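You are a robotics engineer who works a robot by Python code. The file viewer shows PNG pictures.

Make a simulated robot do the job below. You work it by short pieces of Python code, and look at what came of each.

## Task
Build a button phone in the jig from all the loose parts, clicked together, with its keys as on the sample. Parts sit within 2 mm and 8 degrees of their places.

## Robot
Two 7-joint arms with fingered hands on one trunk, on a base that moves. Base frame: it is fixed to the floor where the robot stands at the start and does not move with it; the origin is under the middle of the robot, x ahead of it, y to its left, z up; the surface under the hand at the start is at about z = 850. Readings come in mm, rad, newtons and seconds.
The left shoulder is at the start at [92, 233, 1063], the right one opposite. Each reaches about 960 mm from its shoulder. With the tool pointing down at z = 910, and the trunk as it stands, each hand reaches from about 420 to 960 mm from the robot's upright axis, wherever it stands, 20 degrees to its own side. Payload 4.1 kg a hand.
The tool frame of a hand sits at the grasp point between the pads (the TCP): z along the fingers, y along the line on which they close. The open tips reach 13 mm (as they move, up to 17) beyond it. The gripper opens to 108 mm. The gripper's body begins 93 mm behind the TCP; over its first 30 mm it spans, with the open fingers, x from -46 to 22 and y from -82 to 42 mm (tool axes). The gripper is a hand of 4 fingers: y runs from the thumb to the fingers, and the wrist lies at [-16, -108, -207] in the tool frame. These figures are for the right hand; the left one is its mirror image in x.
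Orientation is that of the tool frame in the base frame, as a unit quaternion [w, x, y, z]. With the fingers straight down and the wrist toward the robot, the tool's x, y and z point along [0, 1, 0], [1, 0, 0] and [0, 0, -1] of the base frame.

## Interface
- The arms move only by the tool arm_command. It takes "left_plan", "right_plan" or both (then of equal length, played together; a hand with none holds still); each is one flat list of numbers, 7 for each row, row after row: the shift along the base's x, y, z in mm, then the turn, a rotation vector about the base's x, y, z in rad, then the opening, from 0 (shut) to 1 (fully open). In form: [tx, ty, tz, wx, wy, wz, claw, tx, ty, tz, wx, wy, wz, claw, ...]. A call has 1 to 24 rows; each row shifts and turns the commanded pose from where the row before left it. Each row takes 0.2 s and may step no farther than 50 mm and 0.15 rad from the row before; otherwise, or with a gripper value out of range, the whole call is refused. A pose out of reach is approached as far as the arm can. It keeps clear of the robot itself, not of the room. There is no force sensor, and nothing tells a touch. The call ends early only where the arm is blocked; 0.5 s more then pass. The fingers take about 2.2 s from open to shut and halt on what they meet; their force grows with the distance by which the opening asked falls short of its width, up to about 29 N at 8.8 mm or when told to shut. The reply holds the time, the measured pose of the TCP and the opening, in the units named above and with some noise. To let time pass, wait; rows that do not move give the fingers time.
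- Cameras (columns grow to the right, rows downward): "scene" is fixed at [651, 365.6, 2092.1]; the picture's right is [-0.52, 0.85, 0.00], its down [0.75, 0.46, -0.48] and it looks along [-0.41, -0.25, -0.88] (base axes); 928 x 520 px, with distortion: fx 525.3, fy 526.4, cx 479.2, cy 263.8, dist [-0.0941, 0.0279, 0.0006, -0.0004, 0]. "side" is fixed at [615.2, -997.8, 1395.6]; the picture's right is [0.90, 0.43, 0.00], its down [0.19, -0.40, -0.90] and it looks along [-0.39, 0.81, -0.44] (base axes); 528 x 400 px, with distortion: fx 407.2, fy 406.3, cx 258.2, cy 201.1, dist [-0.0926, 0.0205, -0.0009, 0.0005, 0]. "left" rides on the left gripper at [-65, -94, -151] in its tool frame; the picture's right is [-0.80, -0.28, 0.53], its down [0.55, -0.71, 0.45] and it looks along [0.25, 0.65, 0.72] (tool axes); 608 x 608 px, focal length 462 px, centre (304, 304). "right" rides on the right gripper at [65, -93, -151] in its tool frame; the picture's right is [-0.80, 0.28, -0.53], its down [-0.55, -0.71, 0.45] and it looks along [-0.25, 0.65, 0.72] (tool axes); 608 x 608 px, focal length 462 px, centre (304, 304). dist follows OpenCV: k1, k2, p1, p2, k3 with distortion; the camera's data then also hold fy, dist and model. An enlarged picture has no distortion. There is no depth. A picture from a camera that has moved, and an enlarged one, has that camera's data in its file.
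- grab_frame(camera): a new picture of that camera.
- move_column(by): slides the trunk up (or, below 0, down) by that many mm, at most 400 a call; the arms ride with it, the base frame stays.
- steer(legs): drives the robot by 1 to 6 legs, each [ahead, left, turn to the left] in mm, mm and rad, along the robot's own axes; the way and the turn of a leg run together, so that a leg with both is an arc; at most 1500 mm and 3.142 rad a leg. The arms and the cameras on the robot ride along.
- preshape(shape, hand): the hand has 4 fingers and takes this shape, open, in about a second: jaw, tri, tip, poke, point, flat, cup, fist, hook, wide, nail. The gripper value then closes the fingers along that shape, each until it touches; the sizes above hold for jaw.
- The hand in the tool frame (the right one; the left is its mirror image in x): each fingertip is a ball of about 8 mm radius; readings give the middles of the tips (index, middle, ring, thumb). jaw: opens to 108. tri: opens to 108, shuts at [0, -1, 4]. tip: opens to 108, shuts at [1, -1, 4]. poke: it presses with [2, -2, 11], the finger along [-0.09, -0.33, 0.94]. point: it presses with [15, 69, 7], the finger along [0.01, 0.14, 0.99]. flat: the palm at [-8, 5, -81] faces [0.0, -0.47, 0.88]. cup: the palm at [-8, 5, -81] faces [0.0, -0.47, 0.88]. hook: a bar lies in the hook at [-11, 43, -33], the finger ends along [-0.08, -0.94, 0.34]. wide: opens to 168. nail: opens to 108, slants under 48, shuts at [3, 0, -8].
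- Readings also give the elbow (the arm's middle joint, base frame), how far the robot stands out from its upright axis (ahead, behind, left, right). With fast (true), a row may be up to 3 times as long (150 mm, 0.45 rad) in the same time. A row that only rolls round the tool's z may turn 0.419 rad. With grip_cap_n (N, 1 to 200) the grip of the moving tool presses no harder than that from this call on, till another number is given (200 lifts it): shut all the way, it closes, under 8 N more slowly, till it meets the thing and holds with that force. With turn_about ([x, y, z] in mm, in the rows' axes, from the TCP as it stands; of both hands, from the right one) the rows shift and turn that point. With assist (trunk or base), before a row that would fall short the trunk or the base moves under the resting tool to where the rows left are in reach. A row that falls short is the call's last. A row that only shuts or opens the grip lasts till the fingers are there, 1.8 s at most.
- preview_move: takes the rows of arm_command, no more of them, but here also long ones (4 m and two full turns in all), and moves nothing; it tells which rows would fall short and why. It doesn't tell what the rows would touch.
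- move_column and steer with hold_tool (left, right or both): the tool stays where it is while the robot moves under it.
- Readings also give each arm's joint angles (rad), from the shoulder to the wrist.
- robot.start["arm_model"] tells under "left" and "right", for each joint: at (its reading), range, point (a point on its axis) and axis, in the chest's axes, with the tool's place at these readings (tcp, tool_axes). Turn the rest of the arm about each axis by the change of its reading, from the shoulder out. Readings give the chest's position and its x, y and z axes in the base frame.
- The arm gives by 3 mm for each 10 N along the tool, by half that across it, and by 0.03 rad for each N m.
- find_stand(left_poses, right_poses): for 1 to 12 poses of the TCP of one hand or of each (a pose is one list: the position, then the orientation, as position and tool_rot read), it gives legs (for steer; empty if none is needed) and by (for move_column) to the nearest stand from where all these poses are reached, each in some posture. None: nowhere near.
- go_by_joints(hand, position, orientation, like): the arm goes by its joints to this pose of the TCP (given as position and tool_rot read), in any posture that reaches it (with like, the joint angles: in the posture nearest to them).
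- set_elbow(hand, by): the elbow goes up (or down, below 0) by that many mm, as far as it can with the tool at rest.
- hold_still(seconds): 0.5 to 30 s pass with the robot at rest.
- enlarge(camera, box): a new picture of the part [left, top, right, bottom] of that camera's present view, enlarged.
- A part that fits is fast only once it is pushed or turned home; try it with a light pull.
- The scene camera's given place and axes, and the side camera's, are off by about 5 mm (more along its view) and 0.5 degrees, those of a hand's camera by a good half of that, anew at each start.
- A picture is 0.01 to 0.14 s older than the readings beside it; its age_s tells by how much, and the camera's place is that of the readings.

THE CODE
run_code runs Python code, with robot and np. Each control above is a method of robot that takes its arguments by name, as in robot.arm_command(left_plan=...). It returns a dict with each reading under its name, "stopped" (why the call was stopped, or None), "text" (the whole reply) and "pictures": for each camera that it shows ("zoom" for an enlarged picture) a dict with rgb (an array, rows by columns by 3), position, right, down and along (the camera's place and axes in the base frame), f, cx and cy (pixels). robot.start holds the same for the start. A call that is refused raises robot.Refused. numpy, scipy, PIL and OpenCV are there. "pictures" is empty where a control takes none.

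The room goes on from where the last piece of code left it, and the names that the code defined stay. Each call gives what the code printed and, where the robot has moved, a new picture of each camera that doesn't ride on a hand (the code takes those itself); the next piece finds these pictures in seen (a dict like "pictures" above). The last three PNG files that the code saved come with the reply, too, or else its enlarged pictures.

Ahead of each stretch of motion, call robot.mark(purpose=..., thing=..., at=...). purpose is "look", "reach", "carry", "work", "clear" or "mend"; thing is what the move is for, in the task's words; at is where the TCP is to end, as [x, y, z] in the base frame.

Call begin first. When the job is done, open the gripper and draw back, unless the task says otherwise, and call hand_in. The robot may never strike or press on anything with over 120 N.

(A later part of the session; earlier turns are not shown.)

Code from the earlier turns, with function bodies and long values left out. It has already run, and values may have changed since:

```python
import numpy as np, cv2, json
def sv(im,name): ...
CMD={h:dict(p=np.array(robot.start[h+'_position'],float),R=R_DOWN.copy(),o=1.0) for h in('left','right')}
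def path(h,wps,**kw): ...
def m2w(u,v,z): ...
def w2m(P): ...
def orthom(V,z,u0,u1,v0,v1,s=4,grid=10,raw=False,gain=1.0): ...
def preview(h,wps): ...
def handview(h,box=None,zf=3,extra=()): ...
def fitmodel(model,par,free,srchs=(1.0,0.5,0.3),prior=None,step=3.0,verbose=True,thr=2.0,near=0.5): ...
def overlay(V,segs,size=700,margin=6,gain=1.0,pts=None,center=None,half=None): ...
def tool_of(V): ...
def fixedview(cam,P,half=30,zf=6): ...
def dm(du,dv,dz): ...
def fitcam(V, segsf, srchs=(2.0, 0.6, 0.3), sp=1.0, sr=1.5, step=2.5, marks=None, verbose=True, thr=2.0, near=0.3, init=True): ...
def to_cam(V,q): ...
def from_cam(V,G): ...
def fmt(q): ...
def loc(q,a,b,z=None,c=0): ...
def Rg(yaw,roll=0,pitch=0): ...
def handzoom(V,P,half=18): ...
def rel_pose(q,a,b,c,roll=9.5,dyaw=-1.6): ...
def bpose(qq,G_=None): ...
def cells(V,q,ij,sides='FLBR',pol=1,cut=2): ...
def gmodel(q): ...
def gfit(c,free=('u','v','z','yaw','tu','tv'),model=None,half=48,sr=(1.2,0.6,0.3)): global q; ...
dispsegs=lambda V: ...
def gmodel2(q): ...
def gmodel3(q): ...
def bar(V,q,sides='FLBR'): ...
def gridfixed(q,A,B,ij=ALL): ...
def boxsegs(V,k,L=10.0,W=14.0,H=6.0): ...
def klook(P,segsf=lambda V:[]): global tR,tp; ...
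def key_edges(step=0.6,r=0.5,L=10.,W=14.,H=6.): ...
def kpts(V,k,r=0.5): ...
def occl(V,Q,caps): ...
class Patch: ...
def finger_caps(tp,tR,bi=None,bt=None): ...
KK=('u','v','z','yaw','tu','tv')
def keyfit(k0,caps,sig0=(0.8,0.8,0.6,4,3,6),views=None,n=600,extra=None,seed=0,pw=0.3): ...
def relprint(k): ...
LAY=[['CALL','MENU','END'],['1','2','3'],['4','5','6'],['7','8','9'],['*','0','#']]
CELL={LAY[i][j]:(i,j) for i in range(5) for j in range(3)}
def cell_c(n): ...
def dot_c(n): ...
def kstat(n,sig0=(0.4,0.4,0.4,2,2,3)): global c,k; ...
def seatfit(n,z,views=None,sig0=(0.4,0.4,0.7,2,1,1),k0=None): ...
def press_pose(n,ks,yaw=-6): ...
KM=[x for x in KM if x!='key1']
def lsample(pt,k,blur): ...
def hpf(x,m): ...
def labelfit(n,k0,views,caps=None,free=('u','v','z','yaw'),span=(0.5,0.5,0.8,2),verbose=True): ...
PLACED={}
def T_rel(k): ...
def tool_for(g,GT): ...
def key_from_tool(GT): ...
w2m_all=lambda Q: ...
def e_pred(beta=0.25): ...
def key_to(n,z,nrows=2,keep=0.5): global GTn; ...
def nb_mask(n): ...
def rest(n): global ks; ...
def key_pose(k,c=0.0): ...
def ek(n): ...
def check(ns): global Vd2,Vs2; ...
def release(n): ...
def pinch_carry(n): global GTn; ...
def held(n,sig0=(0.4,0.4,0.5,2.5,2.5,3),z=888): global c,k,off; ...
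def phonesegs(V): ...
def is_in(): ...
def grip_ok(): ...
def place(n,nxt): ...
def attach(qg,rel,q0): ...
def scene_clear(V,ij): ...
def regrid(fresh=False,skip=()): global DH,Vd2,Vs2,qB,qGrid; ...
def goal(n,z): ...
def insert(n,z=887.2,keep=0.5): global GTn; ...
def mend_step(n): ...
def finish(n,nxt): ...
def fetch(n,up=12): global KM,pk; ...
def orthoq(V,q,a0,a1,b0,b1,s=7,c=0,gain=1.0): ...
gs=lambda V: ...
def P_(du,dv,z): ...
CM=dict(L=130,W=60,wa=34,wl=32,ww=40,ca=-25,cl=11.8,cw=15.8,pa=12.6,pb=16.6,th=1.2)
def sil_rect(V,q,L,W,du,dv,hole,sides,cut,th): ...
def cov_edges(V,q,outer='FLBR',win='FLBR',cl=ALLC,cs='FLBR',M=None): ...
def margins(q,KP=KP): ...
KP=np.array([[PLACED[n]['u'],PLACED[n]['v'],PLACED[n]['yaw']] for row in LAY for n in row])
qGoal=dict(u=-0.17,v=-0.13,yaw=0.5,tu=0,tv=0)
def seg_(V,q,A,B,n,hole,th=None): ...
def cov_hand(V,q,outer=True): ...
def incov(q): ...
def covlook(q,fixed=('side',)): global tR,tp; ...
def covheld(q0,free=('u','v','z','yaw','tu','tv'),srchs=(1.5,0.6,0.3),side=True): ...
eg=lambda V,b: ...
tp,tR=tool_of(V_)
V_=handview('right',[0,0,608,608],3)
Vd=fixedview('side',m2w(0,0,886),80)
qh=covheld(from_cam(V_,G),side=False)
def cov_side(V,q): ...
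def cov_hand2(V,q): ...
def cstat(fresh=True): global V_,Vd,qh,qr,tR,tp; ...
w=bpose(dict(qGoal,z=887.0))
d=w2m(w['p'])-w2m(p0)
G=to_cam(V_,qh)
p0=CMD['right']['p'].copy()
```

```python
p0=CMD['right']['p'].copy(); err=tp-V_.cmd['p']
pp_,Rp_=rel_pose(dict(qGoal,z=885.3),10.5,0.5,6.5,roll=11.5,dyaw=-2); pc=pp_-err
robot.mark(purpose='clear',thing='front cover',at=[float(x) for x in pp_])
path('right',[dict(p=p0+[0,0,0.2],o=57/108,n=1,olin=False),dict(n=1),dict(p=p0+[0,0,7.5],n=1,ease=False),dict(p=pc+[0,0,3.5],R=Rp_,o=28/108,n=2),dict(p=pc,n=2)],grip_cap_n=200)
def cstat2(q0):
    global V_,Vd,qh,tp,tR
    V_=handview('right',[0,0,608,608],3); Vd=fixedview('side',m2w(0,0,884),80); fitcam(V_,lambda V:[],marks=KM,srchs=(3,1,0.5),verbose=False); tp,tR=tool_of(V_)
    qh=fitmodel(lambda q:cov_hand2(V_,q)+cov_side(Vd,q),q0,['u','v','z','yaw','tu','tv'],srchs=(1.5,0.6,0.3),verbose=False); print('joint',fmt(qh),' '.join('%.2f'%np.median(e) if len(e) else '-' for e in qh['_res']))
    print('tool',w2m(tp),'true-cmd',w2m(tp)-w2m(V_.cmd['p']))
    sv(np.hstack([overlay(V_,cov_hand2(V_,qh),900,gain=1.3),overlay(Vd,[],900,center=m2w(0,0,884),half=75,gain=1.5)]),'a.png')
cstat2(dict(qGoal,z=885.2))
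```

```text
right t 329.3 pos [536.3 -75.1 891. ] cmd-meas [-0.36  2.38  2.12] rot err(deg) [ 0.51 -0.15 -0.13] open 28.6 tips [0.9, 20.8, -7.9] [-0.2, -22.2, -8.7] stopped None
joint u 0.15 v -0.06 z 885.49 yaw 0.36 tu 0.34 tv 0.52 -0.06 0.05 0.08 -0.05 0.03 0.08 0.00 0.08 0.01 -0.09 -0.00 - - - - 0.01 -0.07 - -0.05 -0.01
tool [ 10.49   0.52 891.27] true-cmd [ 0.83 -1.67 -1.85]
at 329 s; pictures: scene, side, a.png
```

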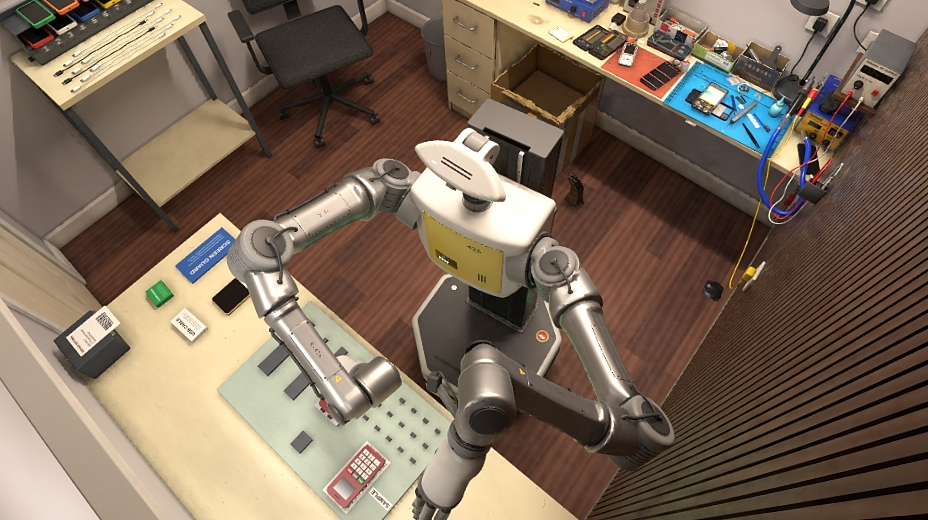

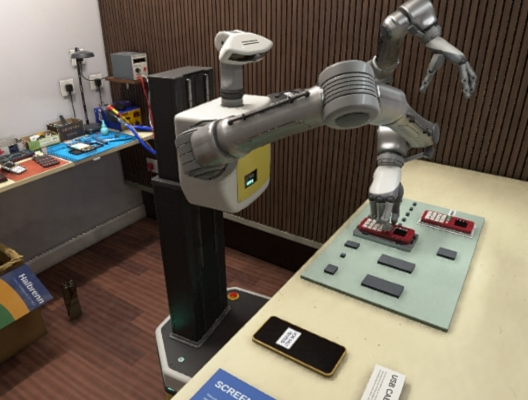

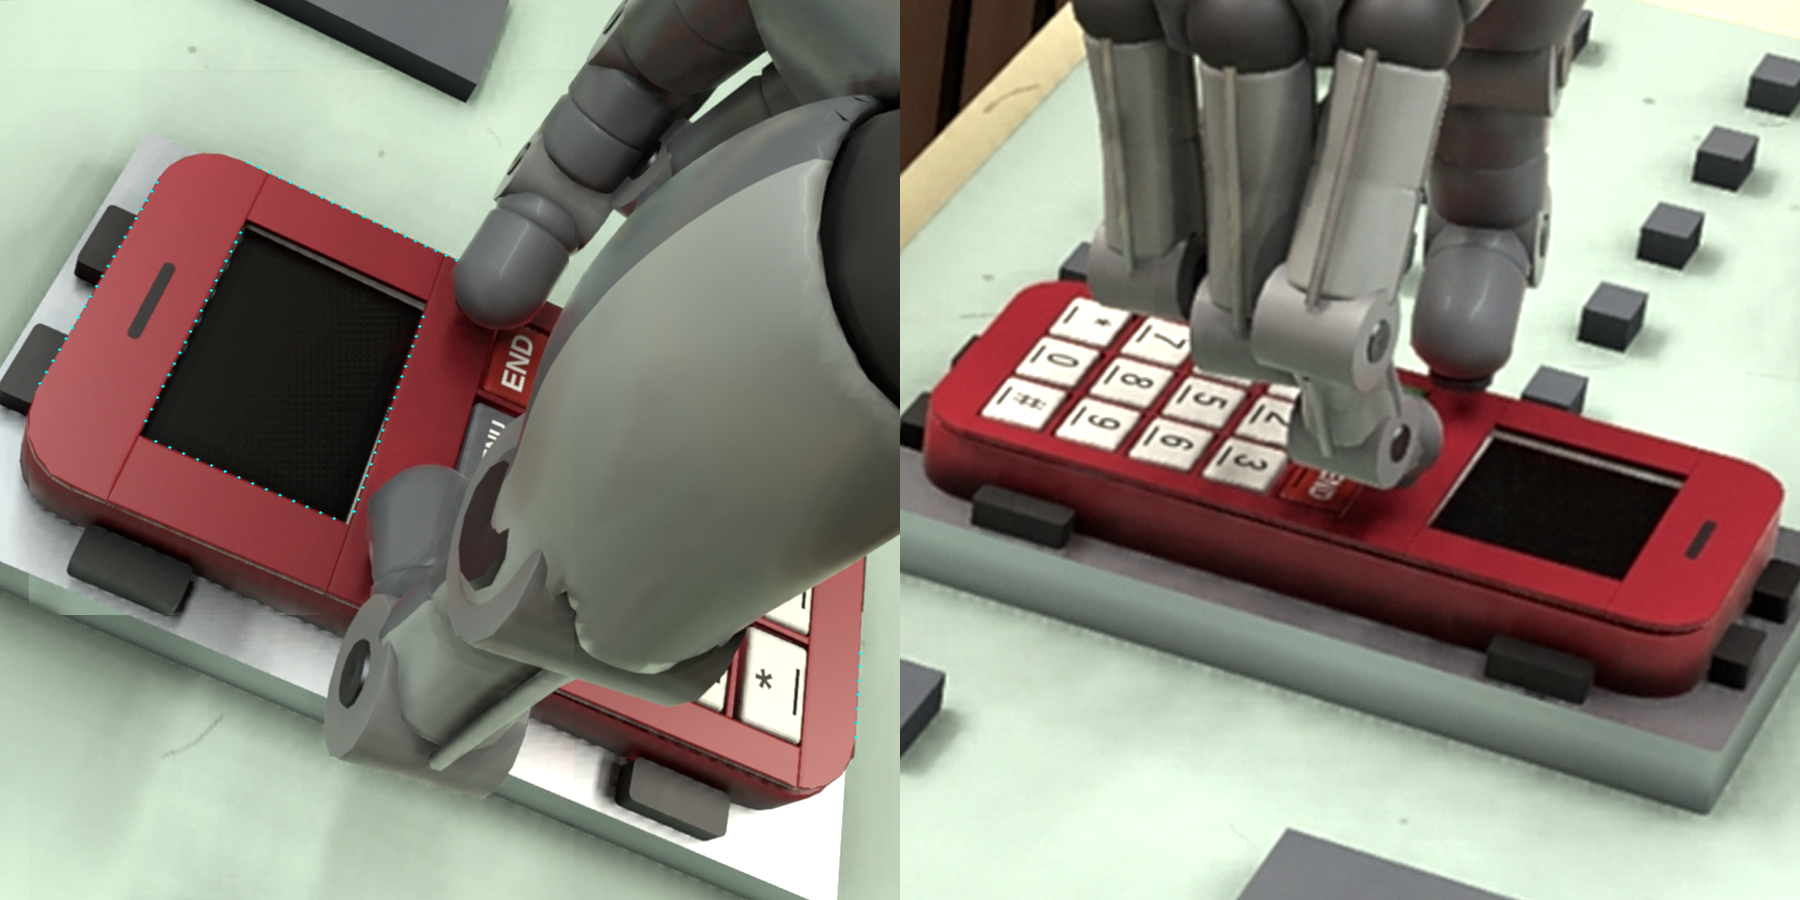

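```python
p0=CMD['right']['p'].copy()
robot.mark(purpose='work',thing='front cover',at=[float(x) for x in m2w(10.5,0.5,886)])
path('right',[dict(p=p0+[0,0,-4.5],n=1,ease=False),dict(p=p0+[0,0,-11.5],n=3,ease=False),dict(n=1)],grip_cap_n=200)
cstat2(dict(qh,z=884.5,tu=0,tv=0))
```

```text
right t 330.5 pos [535.2 -75.1 884.1] cmd-meas [ 0.74  2.38 -2.48] rot err(deg) [-0.18  0.15  0.03] open 29.8 tips [2.2, 21.4, -9.3] [0.8, -21.4, -9.4] stopped None
joint u -0.04 v 0.05 z 884.27 yaw 0.51 tu 0.13 tv 0.29 0.02 0.09 0.08 0.03 0.05 0.05 -0.05 - - -0.00 0.01 0.48 - - - 0.00 -0.17 - -0.17 -0.00
tool [  9.56  -0.08 884.22] true-cmd [-0.11 -2.27  2.6 ]
at 331 s; pictures: scene, side, a.png
```

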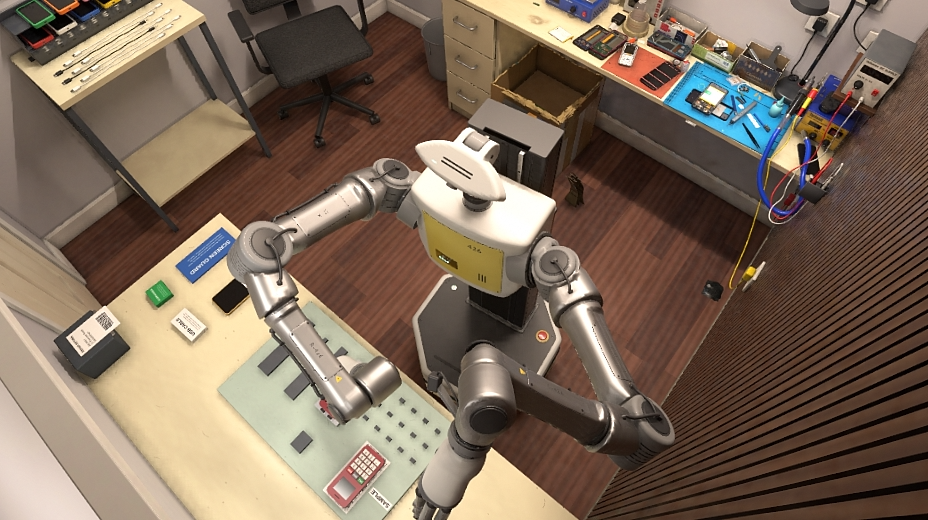

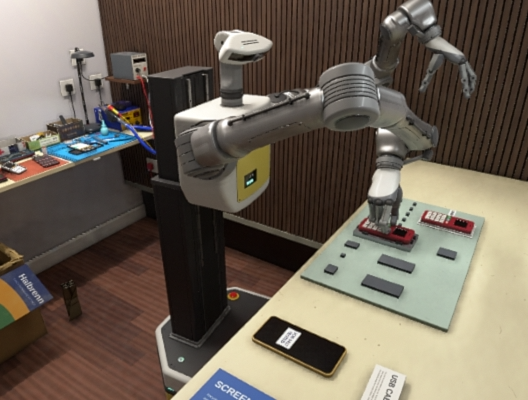

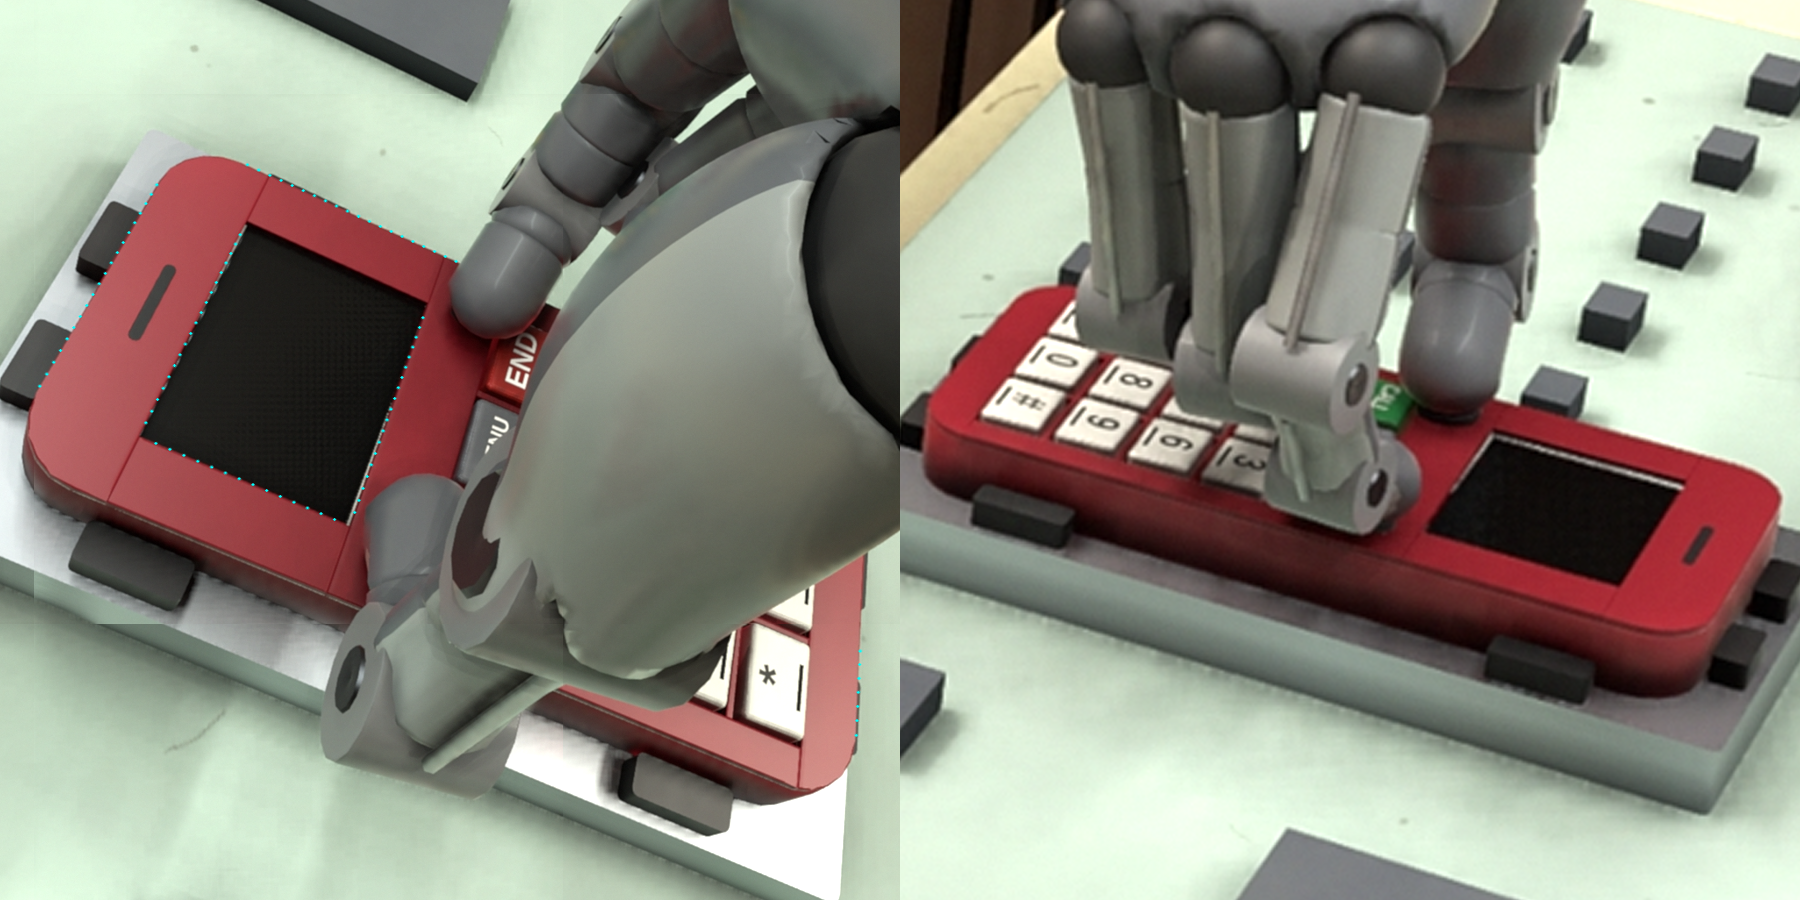

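```python
Vd_pressed=Vd
p0=CMD['right']['p'].copy()
robot.mark(purpose='clear',thing='front cover',at=[float(x) for x in m2w(10.5,0.5,898)])
path('right',[dict(p=p0+[0,0,7],n=1,ease=False),dict(p=p0+[0,0,19],n=2)],grip_cap_n=200)
cstat2(dict(qh))
a=np.hstack([overlay(V,[],450,center=m2w(u_,-29,883),half=14,gain=2.0) for V in (Vd_pressed,Vd) for u_ in (-52,55)])
b=np.hstack([overlay(V_,[],450,center=m2w(u_,v_,883),half=14,gain=1.6) for u_,v_ in ((58,26),(30,30),(-40,30),(-58,26))])
sv(np.vstack([a,b]),'b.png')
```

```text
right t 331.6 pos [535.7 -76.4 899. ] cmd-meas [0.24 3.68 1.62] rot err(deg) [-0.18 -0.07 -0.08] open 28.6 tips [1.2, 22.0, -6.8] [0.3, -23.2, -9.6] stopped None
joint u 0.09 v -0.39 z 884.29 yaw 0.70 tu 0.08 tv -0.42 -0.02 0.25 0.02 0.00 0.01 0.03 0.01 - - -0.06 -0.00 0.01 - -0.01 - -0.01 -0.12 - -0.11 -0.01
tool [  9.81   0.28 898.7 ] true-cmd [ 0.14 -1.91 -1.92]
at 332 s; pictures: scene, side, a.png, b.png
```

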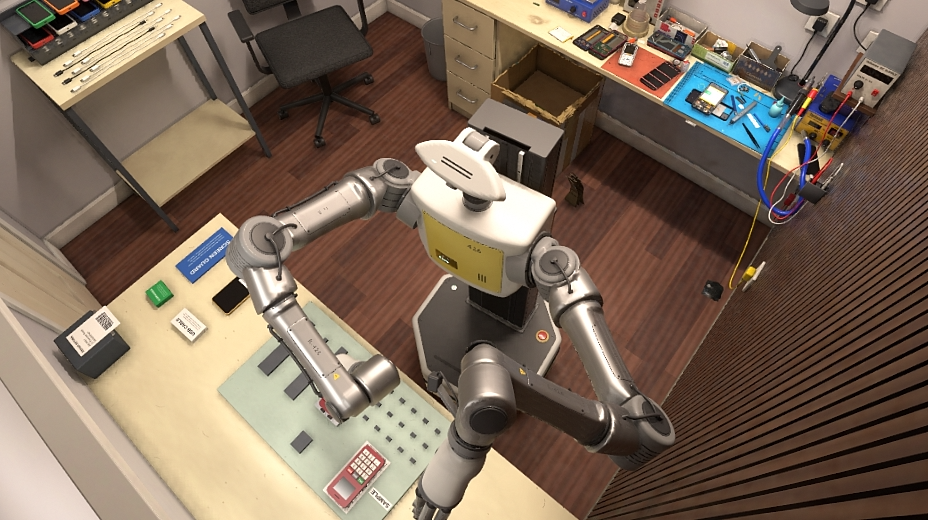

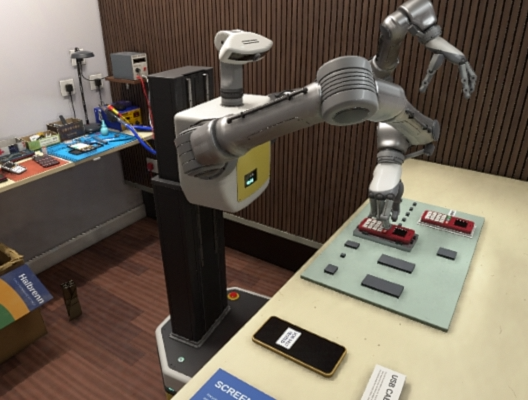

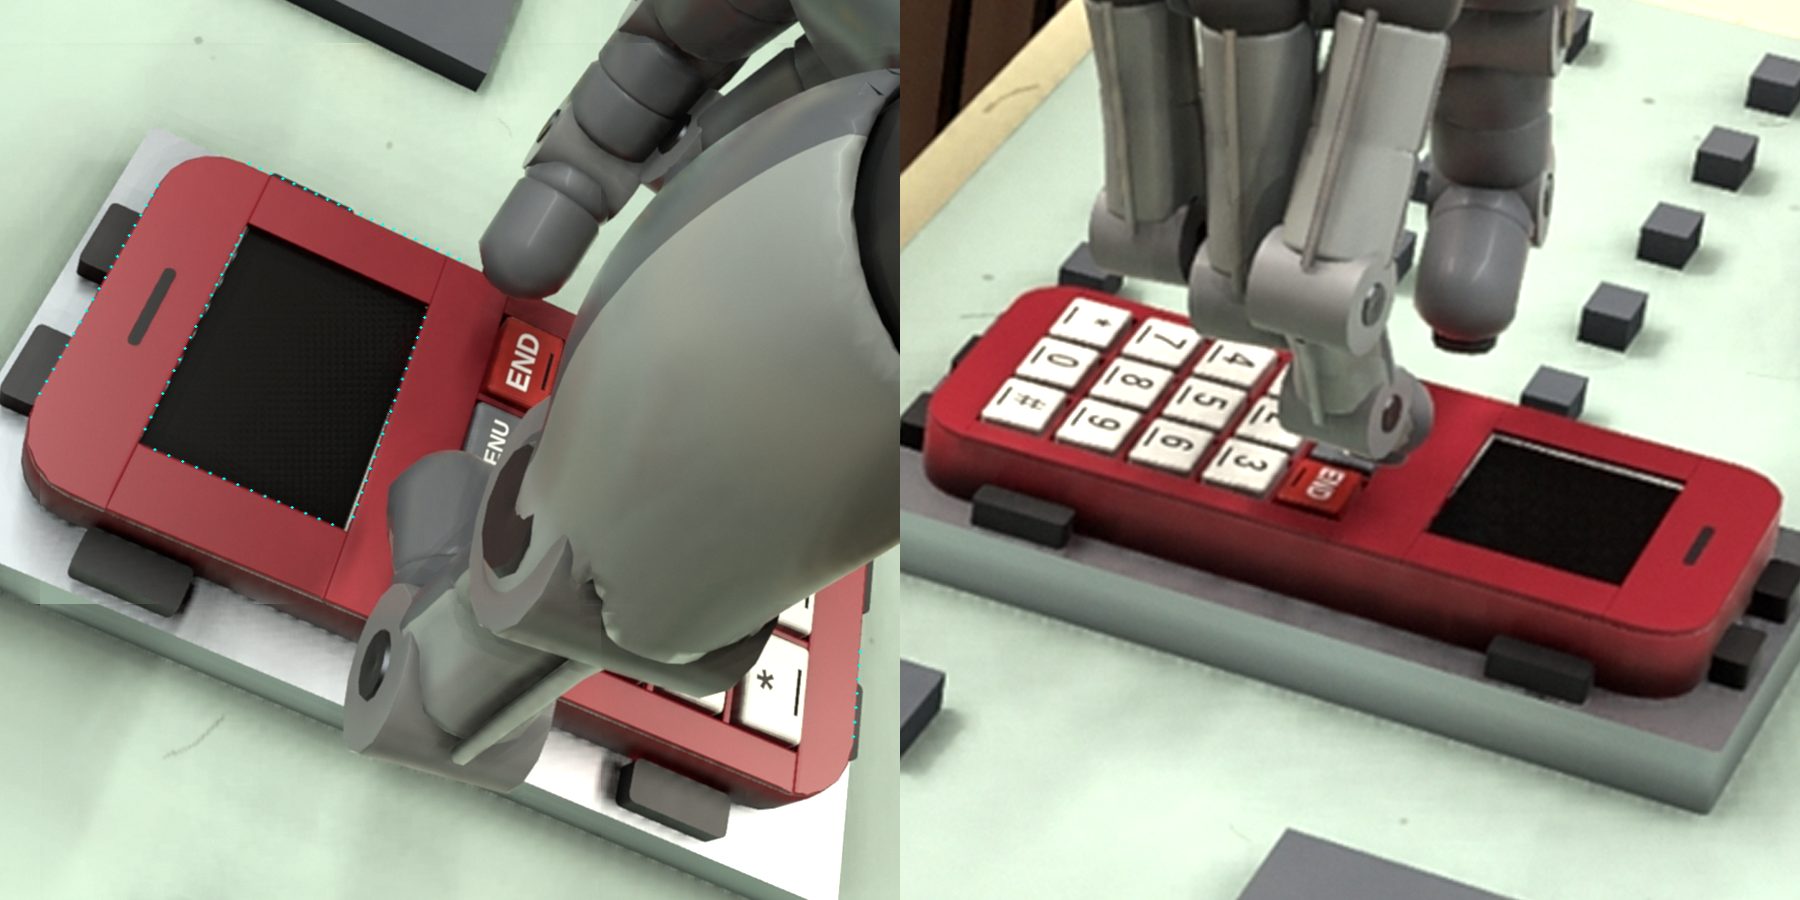

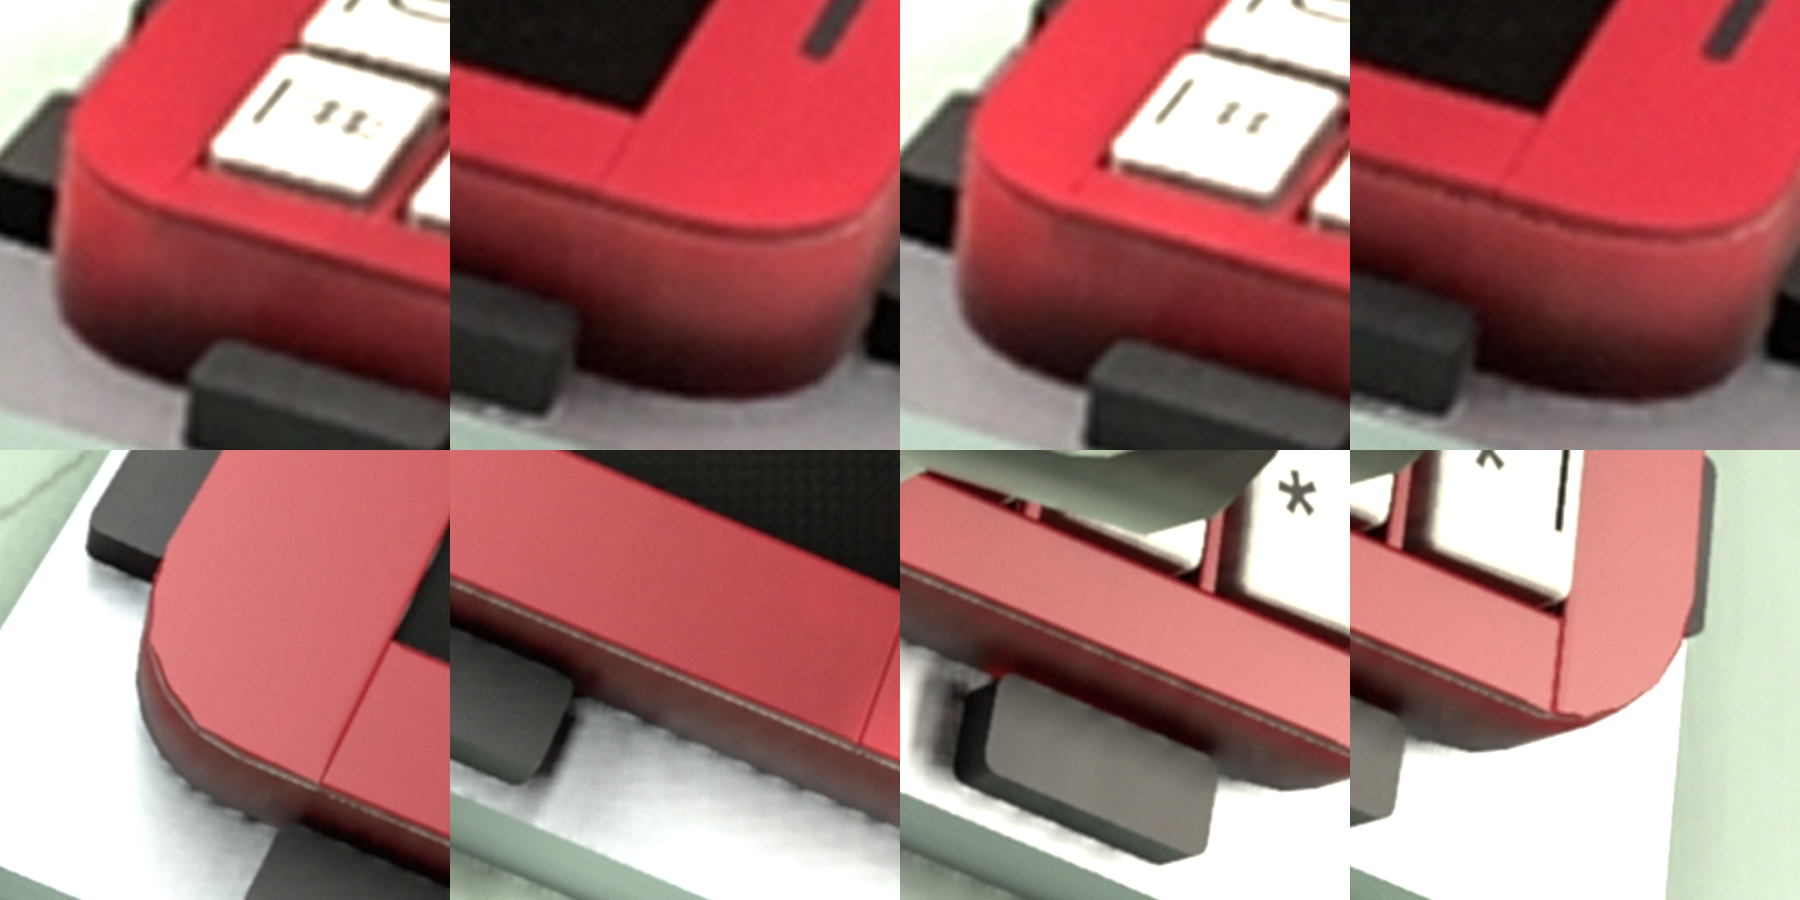

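```python
p0=CMD['right']['p'].copy(); pe=np.array([490.,-250.,1070.]); Re=Rg(-60,5)
preview('right',[(p0+[0,0,35],CMD['right']['R']),(pe,Re)])
robot.mark(purpose='clear',thing='phone',at=[float(x) for x in pe])
path('right',[dict(p=p0+[-2,-6,28],o=36/108,n=1,ease=False),dict(p=pe,R=Re,o=1.0,n=9)],grip_cap_n=200)
Vf=fixedview('scene',m2w(0,0,884),85); Vg=fixedview('side',m2w(0,0,884),85); SS=fixedview('scene',m2w(119,153,885),85); SD=fixedview('side',m2w(119,153,885),85)
im2=check([n for row in LAY for n in row])
qf=fitmodel(lambda q:sil_rect(Vf,q,130,60,0,0,False,'FBR',11,0.8)+sil_rect(Vf,q,32,40,34,0,True,'FLBR',2.5,0.8)+cov_side(Vg,q),dict(qh,tu=0,tv=0),['u','v','z','yaw','tu','tv'],srchs=(1,0.5,0.3),verbose=False); print('cover',fmt(qf))
a=np.hstack([orthom(Vf,884.5,-75,75,-42,42,s=6,grid=0),orthom(SS,884.5,44,194,111,195,s=6,grid=0),overlay(Vg,[],900,center=m2w(0,0,882),half=80,gain=1.3)])
sv(a,'a.png')
```

```text
right -> every row is in reach
right fingertips at the last pose, as now bent (base frame): [[499.0, -274.0, 1076.0], [477.0, -254.0, 1119.0], [458.0, -259.0, 1126.0], [481.0, -232.0, 1078.0]] 

right t 334.0 pos [ 489.2 -253.9 1069.7] cmd-meas [0.8 3.9 0.3] rot err(deg) [-0.19 -0.14  0.17] open 76.8 tips [-0.3, 49.9, 4.3] [-5.4, -48.4, 2.0] stopped None
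label CALL u -0.28 v 16.67 z 885.45 yaw -0.08 tu 0.00 tv 0.00 [0.99 0.96] [2835, 2835] - cell [ 0.23 -0.05]
label MENU u 0.58 v -0.06 z 885.29 yaw 1.21 tu 0.00 tv 0.00 [0.99 0.97] [2835, 2835] - cell [ 0.82 -0.19]
label END u 0.48 v -16.76 z 885.34 yaw 0.70 tu 0.00 tv 0.00 [0.99 0.94] [2835, 2835] - cell [ 0.45 -0.28]
label 1 u -12.27 v 16.35 z 885.36 yaw 1.02 tu 0.00 tv 0.00 [1.   0.99] [2835, 2835] - cell [ 0.84 -0.17]
label 2 u -12.24 v -0.08 z 885.41 yaw 0.96 tu 0.00 tv 0.00 [0.99 0.99] [2835, 2835] - cell [ 0.6 -0. ]
label 3 u -11.98 v -16.74 z 885.37 yaw 1.24 tu 0.00 tv 0.00 [1.   0.98] [2835, 2835] - cell [ 0.59 -0.07]
label 4 u -25.04 v 16.22 z 885.37 yaw -0.14 tu 0.00 tv 0.00 [0.99 0.98] [2835, 2835] - cell [ 0.66 -0.1 ]
label 5 u -24.70 v -0.42 z 885.39 yaw 1.33 tu 0.00 tv 0.00 [1.   0.99] [2835, 2835] - cell [ 0.74 -0.14]
label 6 u -24.37 v -17.08 z 885.36 yaw 1.61 tu 0.00 tv 0.00 [0.99 0.98] [2835, 2835] - cell [ 0.8  -0.21]
label 7 u -37.57 v 16.05 z 885.28 yaw 0.21 tu 0.00 tv 0.00 [0.99 0.99] [2835, 2835] - cell [ 0.74 -0.07]
label 8 u -37.20 v -0.60 z 885.36 yaw 1.04 tu 0.00 tv 0.00 [1.   0.99] [2835, 2835] - cell [ 0.84 -0.12]
label 9 u -36.93 v -17.20 z 885.38 yaw 0.96 tu 0.00 tv 0.00 [1.   0.99] [2835, 2835] - cell [ 0.84 -0.12]
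label * u -50.40 v 15.79 z 885.38 yaw 0.98 tu 0.00 tv 0.00 [0.99 0.98] [2835, 2835] - cell [ 0.49 -0.13]
label 0 u -50.28 v -0.65 z 885.32 yaw 1.48 tu 0.00 tv 0.00 [1.   0.99] [2835, 2835] - cell [0.35 0.03]
label # u -49.96 v -17.31 z 885.40 yaw 1.60 tu 0.00 tv 0.00 [0.99 0.98] [2835, 2835] - cell [ 0.4  -0.03]
cover u 0.05 v -0.05 z 884.48 yaw 0.62 tu 0.12 tv 0.49
at 334 s; pictures: scene, side, a.png
```

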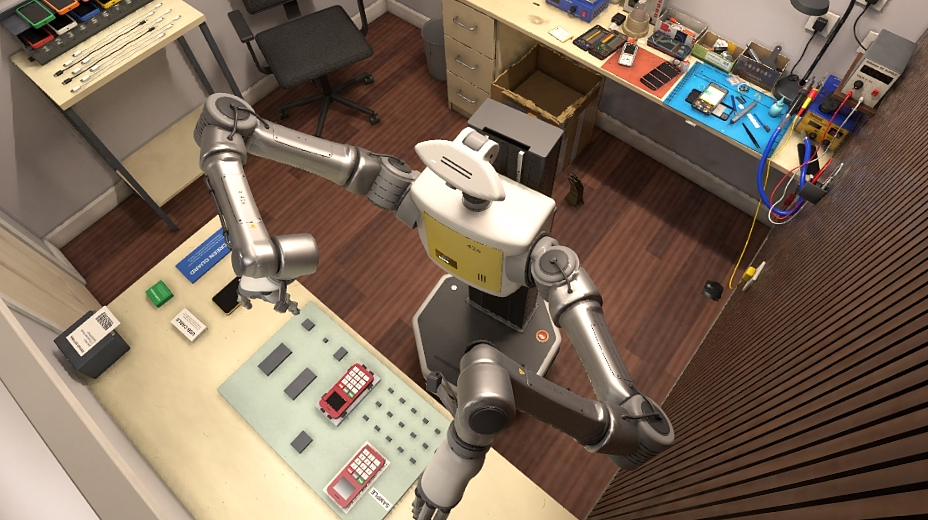

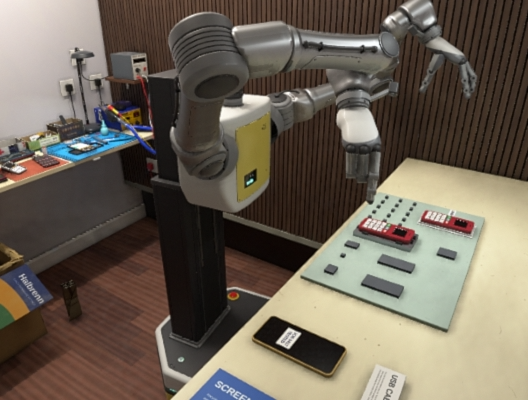

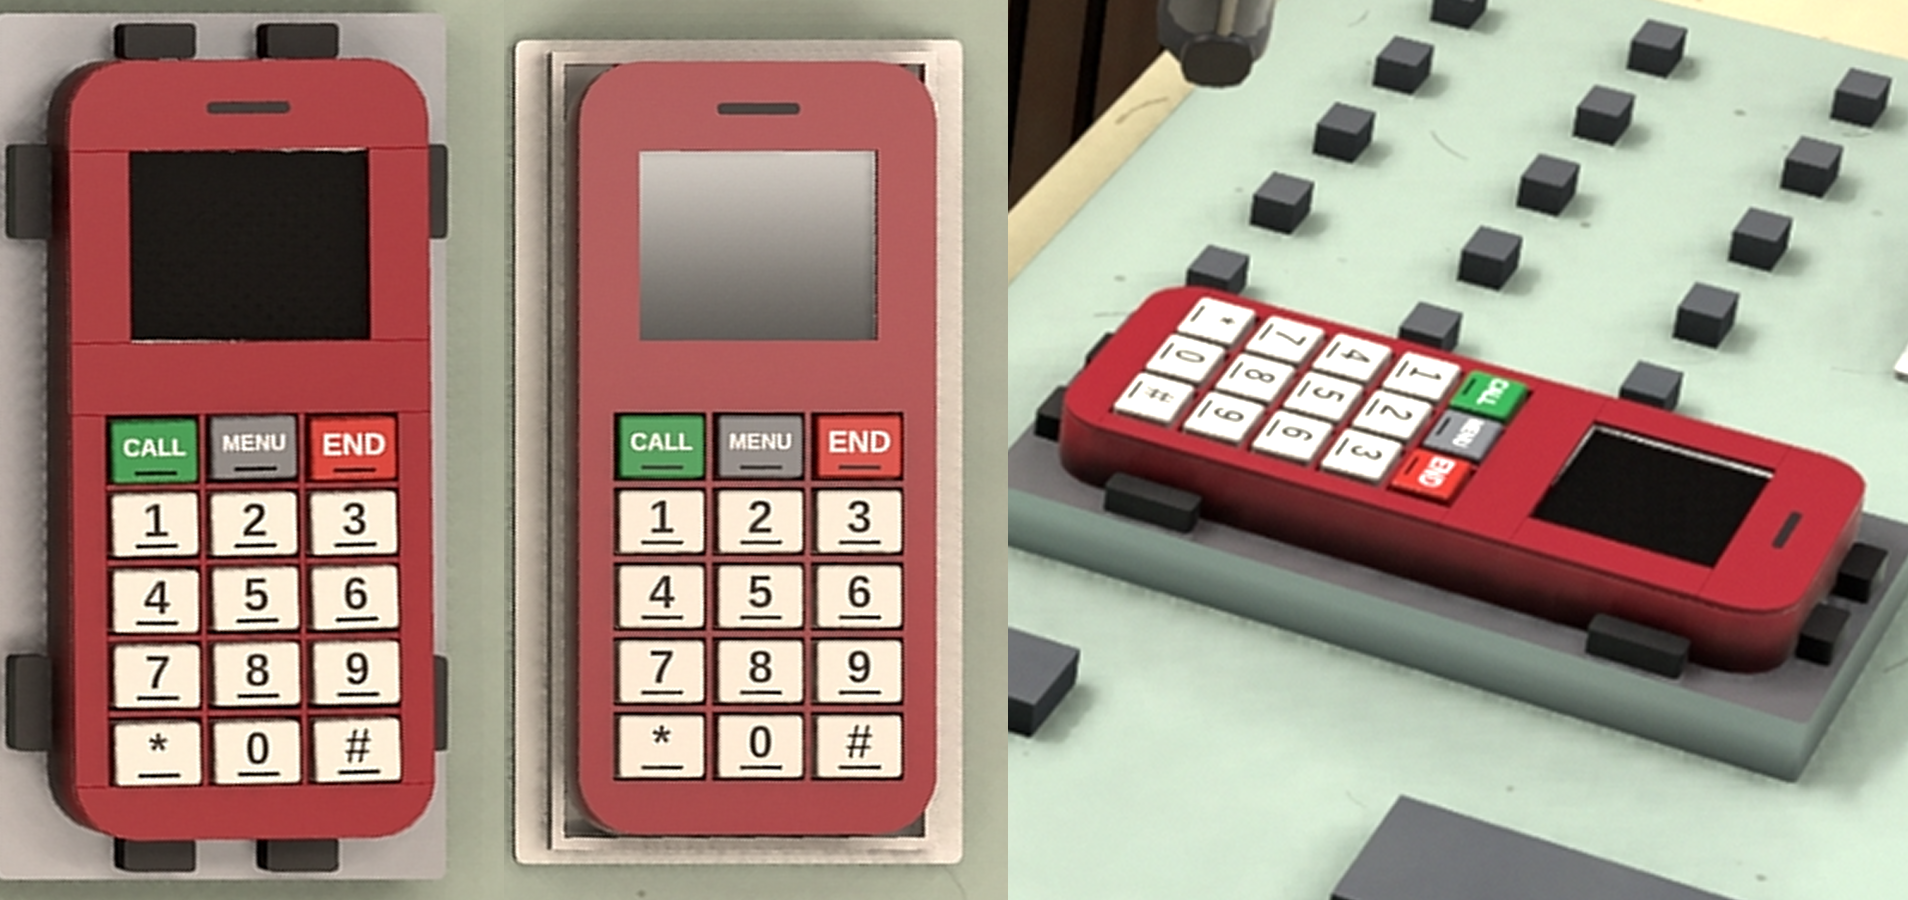

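```python
def both(A,B,q0):
    return fitmodel(lambda q:sil_rect(A,q,32,40,34,0,True,'FLBR',2.5,0.8)+sil_rect(B,q,32,40,34,0,True,'BR',2.5,0.8),q0,['u','v','z','yaw'],srchs=(2,0.8,0.3),verbose=False)
qa=both(Vf,Vg,dict(qf,tu=0,tv=0)); qs_=both(SS,SD,dict(u=119.2,v=152.7,z=884.3,yaw=0,tu=0,tv=0))
print('mine  ',fmt(qa)); print('sample',fmt(qs_))
for n in ('2','5','8'):
    i,j=CELL[n]; ks_=labelfit(n,dict(u=qs_['u']-25+12.6*(2-i),v=qs_['v'],z=qs_['z']+1.2,yaw=0,tu=0,tv=0),(SS,SD),None,verbose=False)
    print(n,'sample key above cover %.2f'%(ks_['z']-qs_['z']),ks_['ncc'],'mine %.2f'%(PLACED[n]['z']-qa['z']))
r=robot.grab_frame(camera='scene'); print({k_:r[k_] for k_ in r if 'opening' in k_})
now=r['pictures']['scene']['rgb']; st=robot.start['pictures']['scene']['rgb']
Vm=fixedview('scene',m2w(40,0,865),330,zf=3)
sv(np.hstack([cv2.resize(x[200:520,40:500],None,fx=2,fy=2,interpolation=cv2.INTER_CUBIC) for x in (st,now)]),'a.png')
sv(orthom(Vm,865,-130,230,-270,290,s=2.6,grid=0),'b.png')
```

```text
mine   u 0.01 v -0.24 z 884.44 yaw 0.70 tu 0.00 tv 0.00
sample u 119.87 v 150.10 z 875.01 yaw 0.06 tu 0.00 tv 0.00
2 sample key above cover 0.72 [0.97 0.94] mine 0.97
5 sample key above cover 0.73 [0.98 0.96] mine 0.95
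8 sample key above cover 0.70 [0.97 0.95] mine 0.92
{}
at 334 s; pictures: a.png, b.png
```

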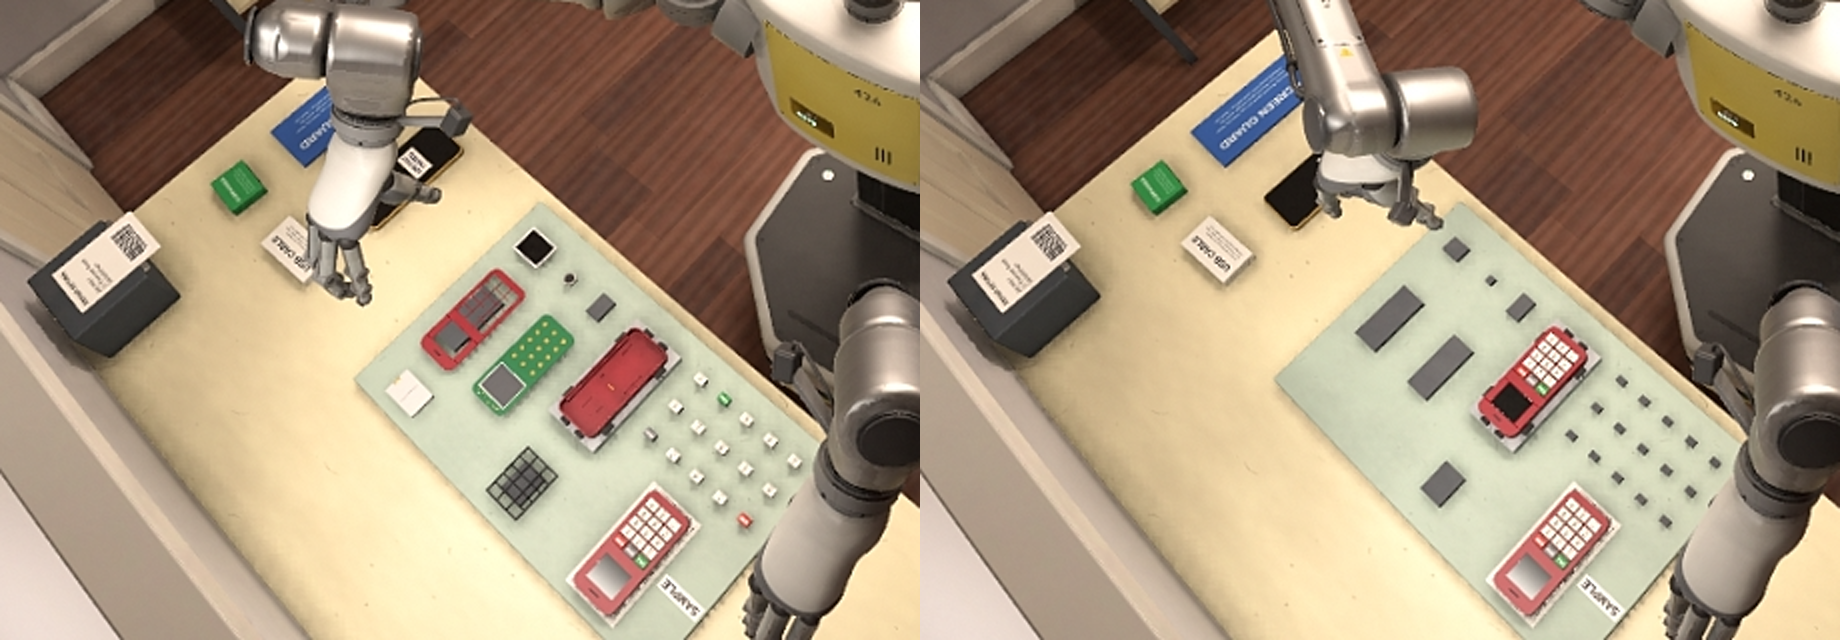

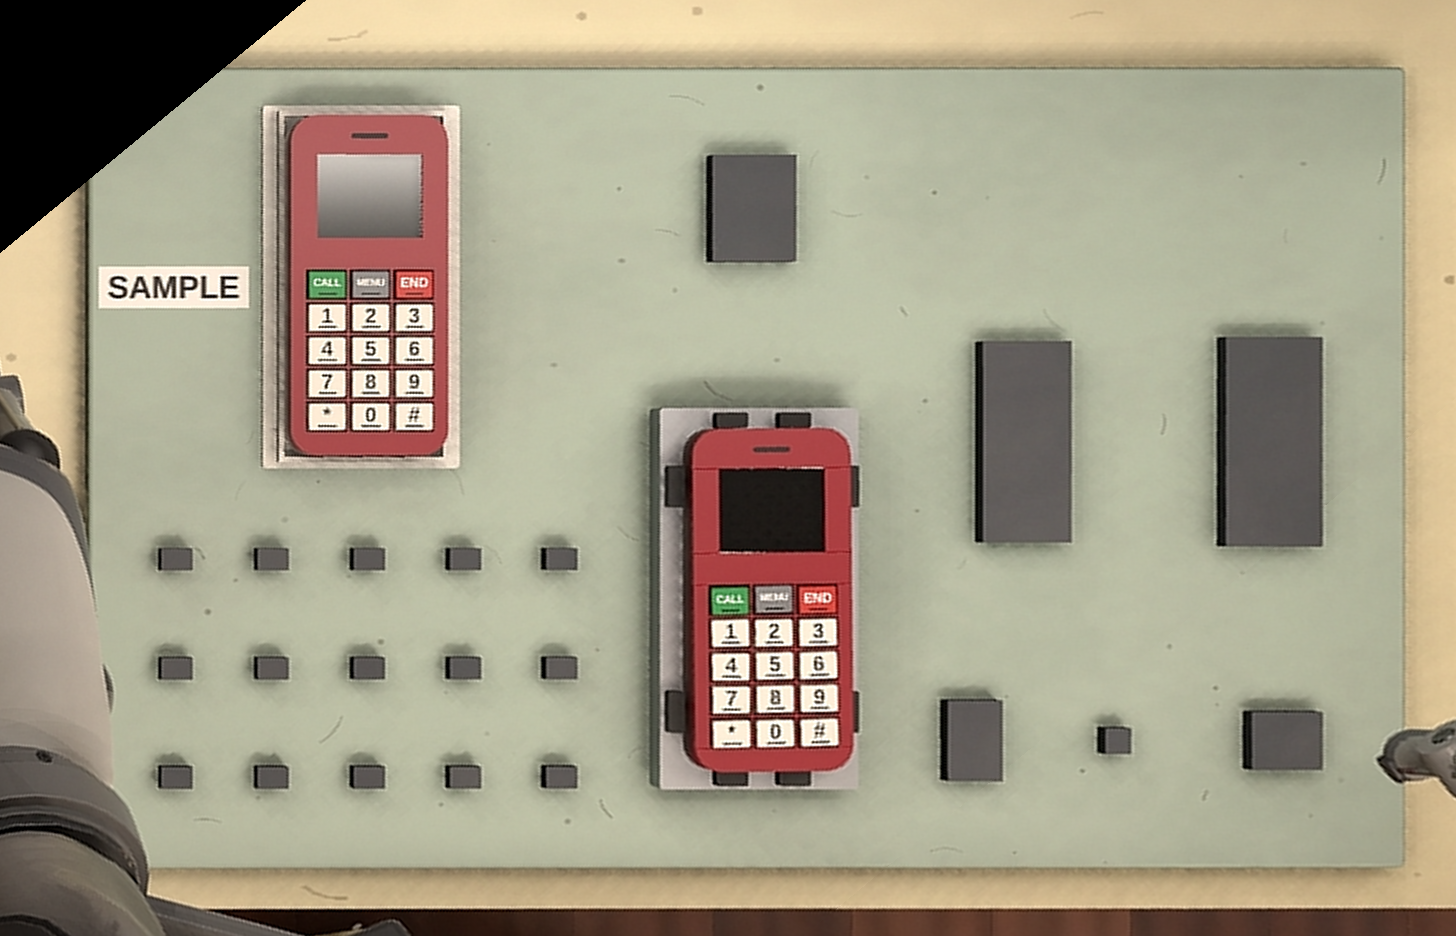

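Request:
hand_in()

```text
Handed in.
```

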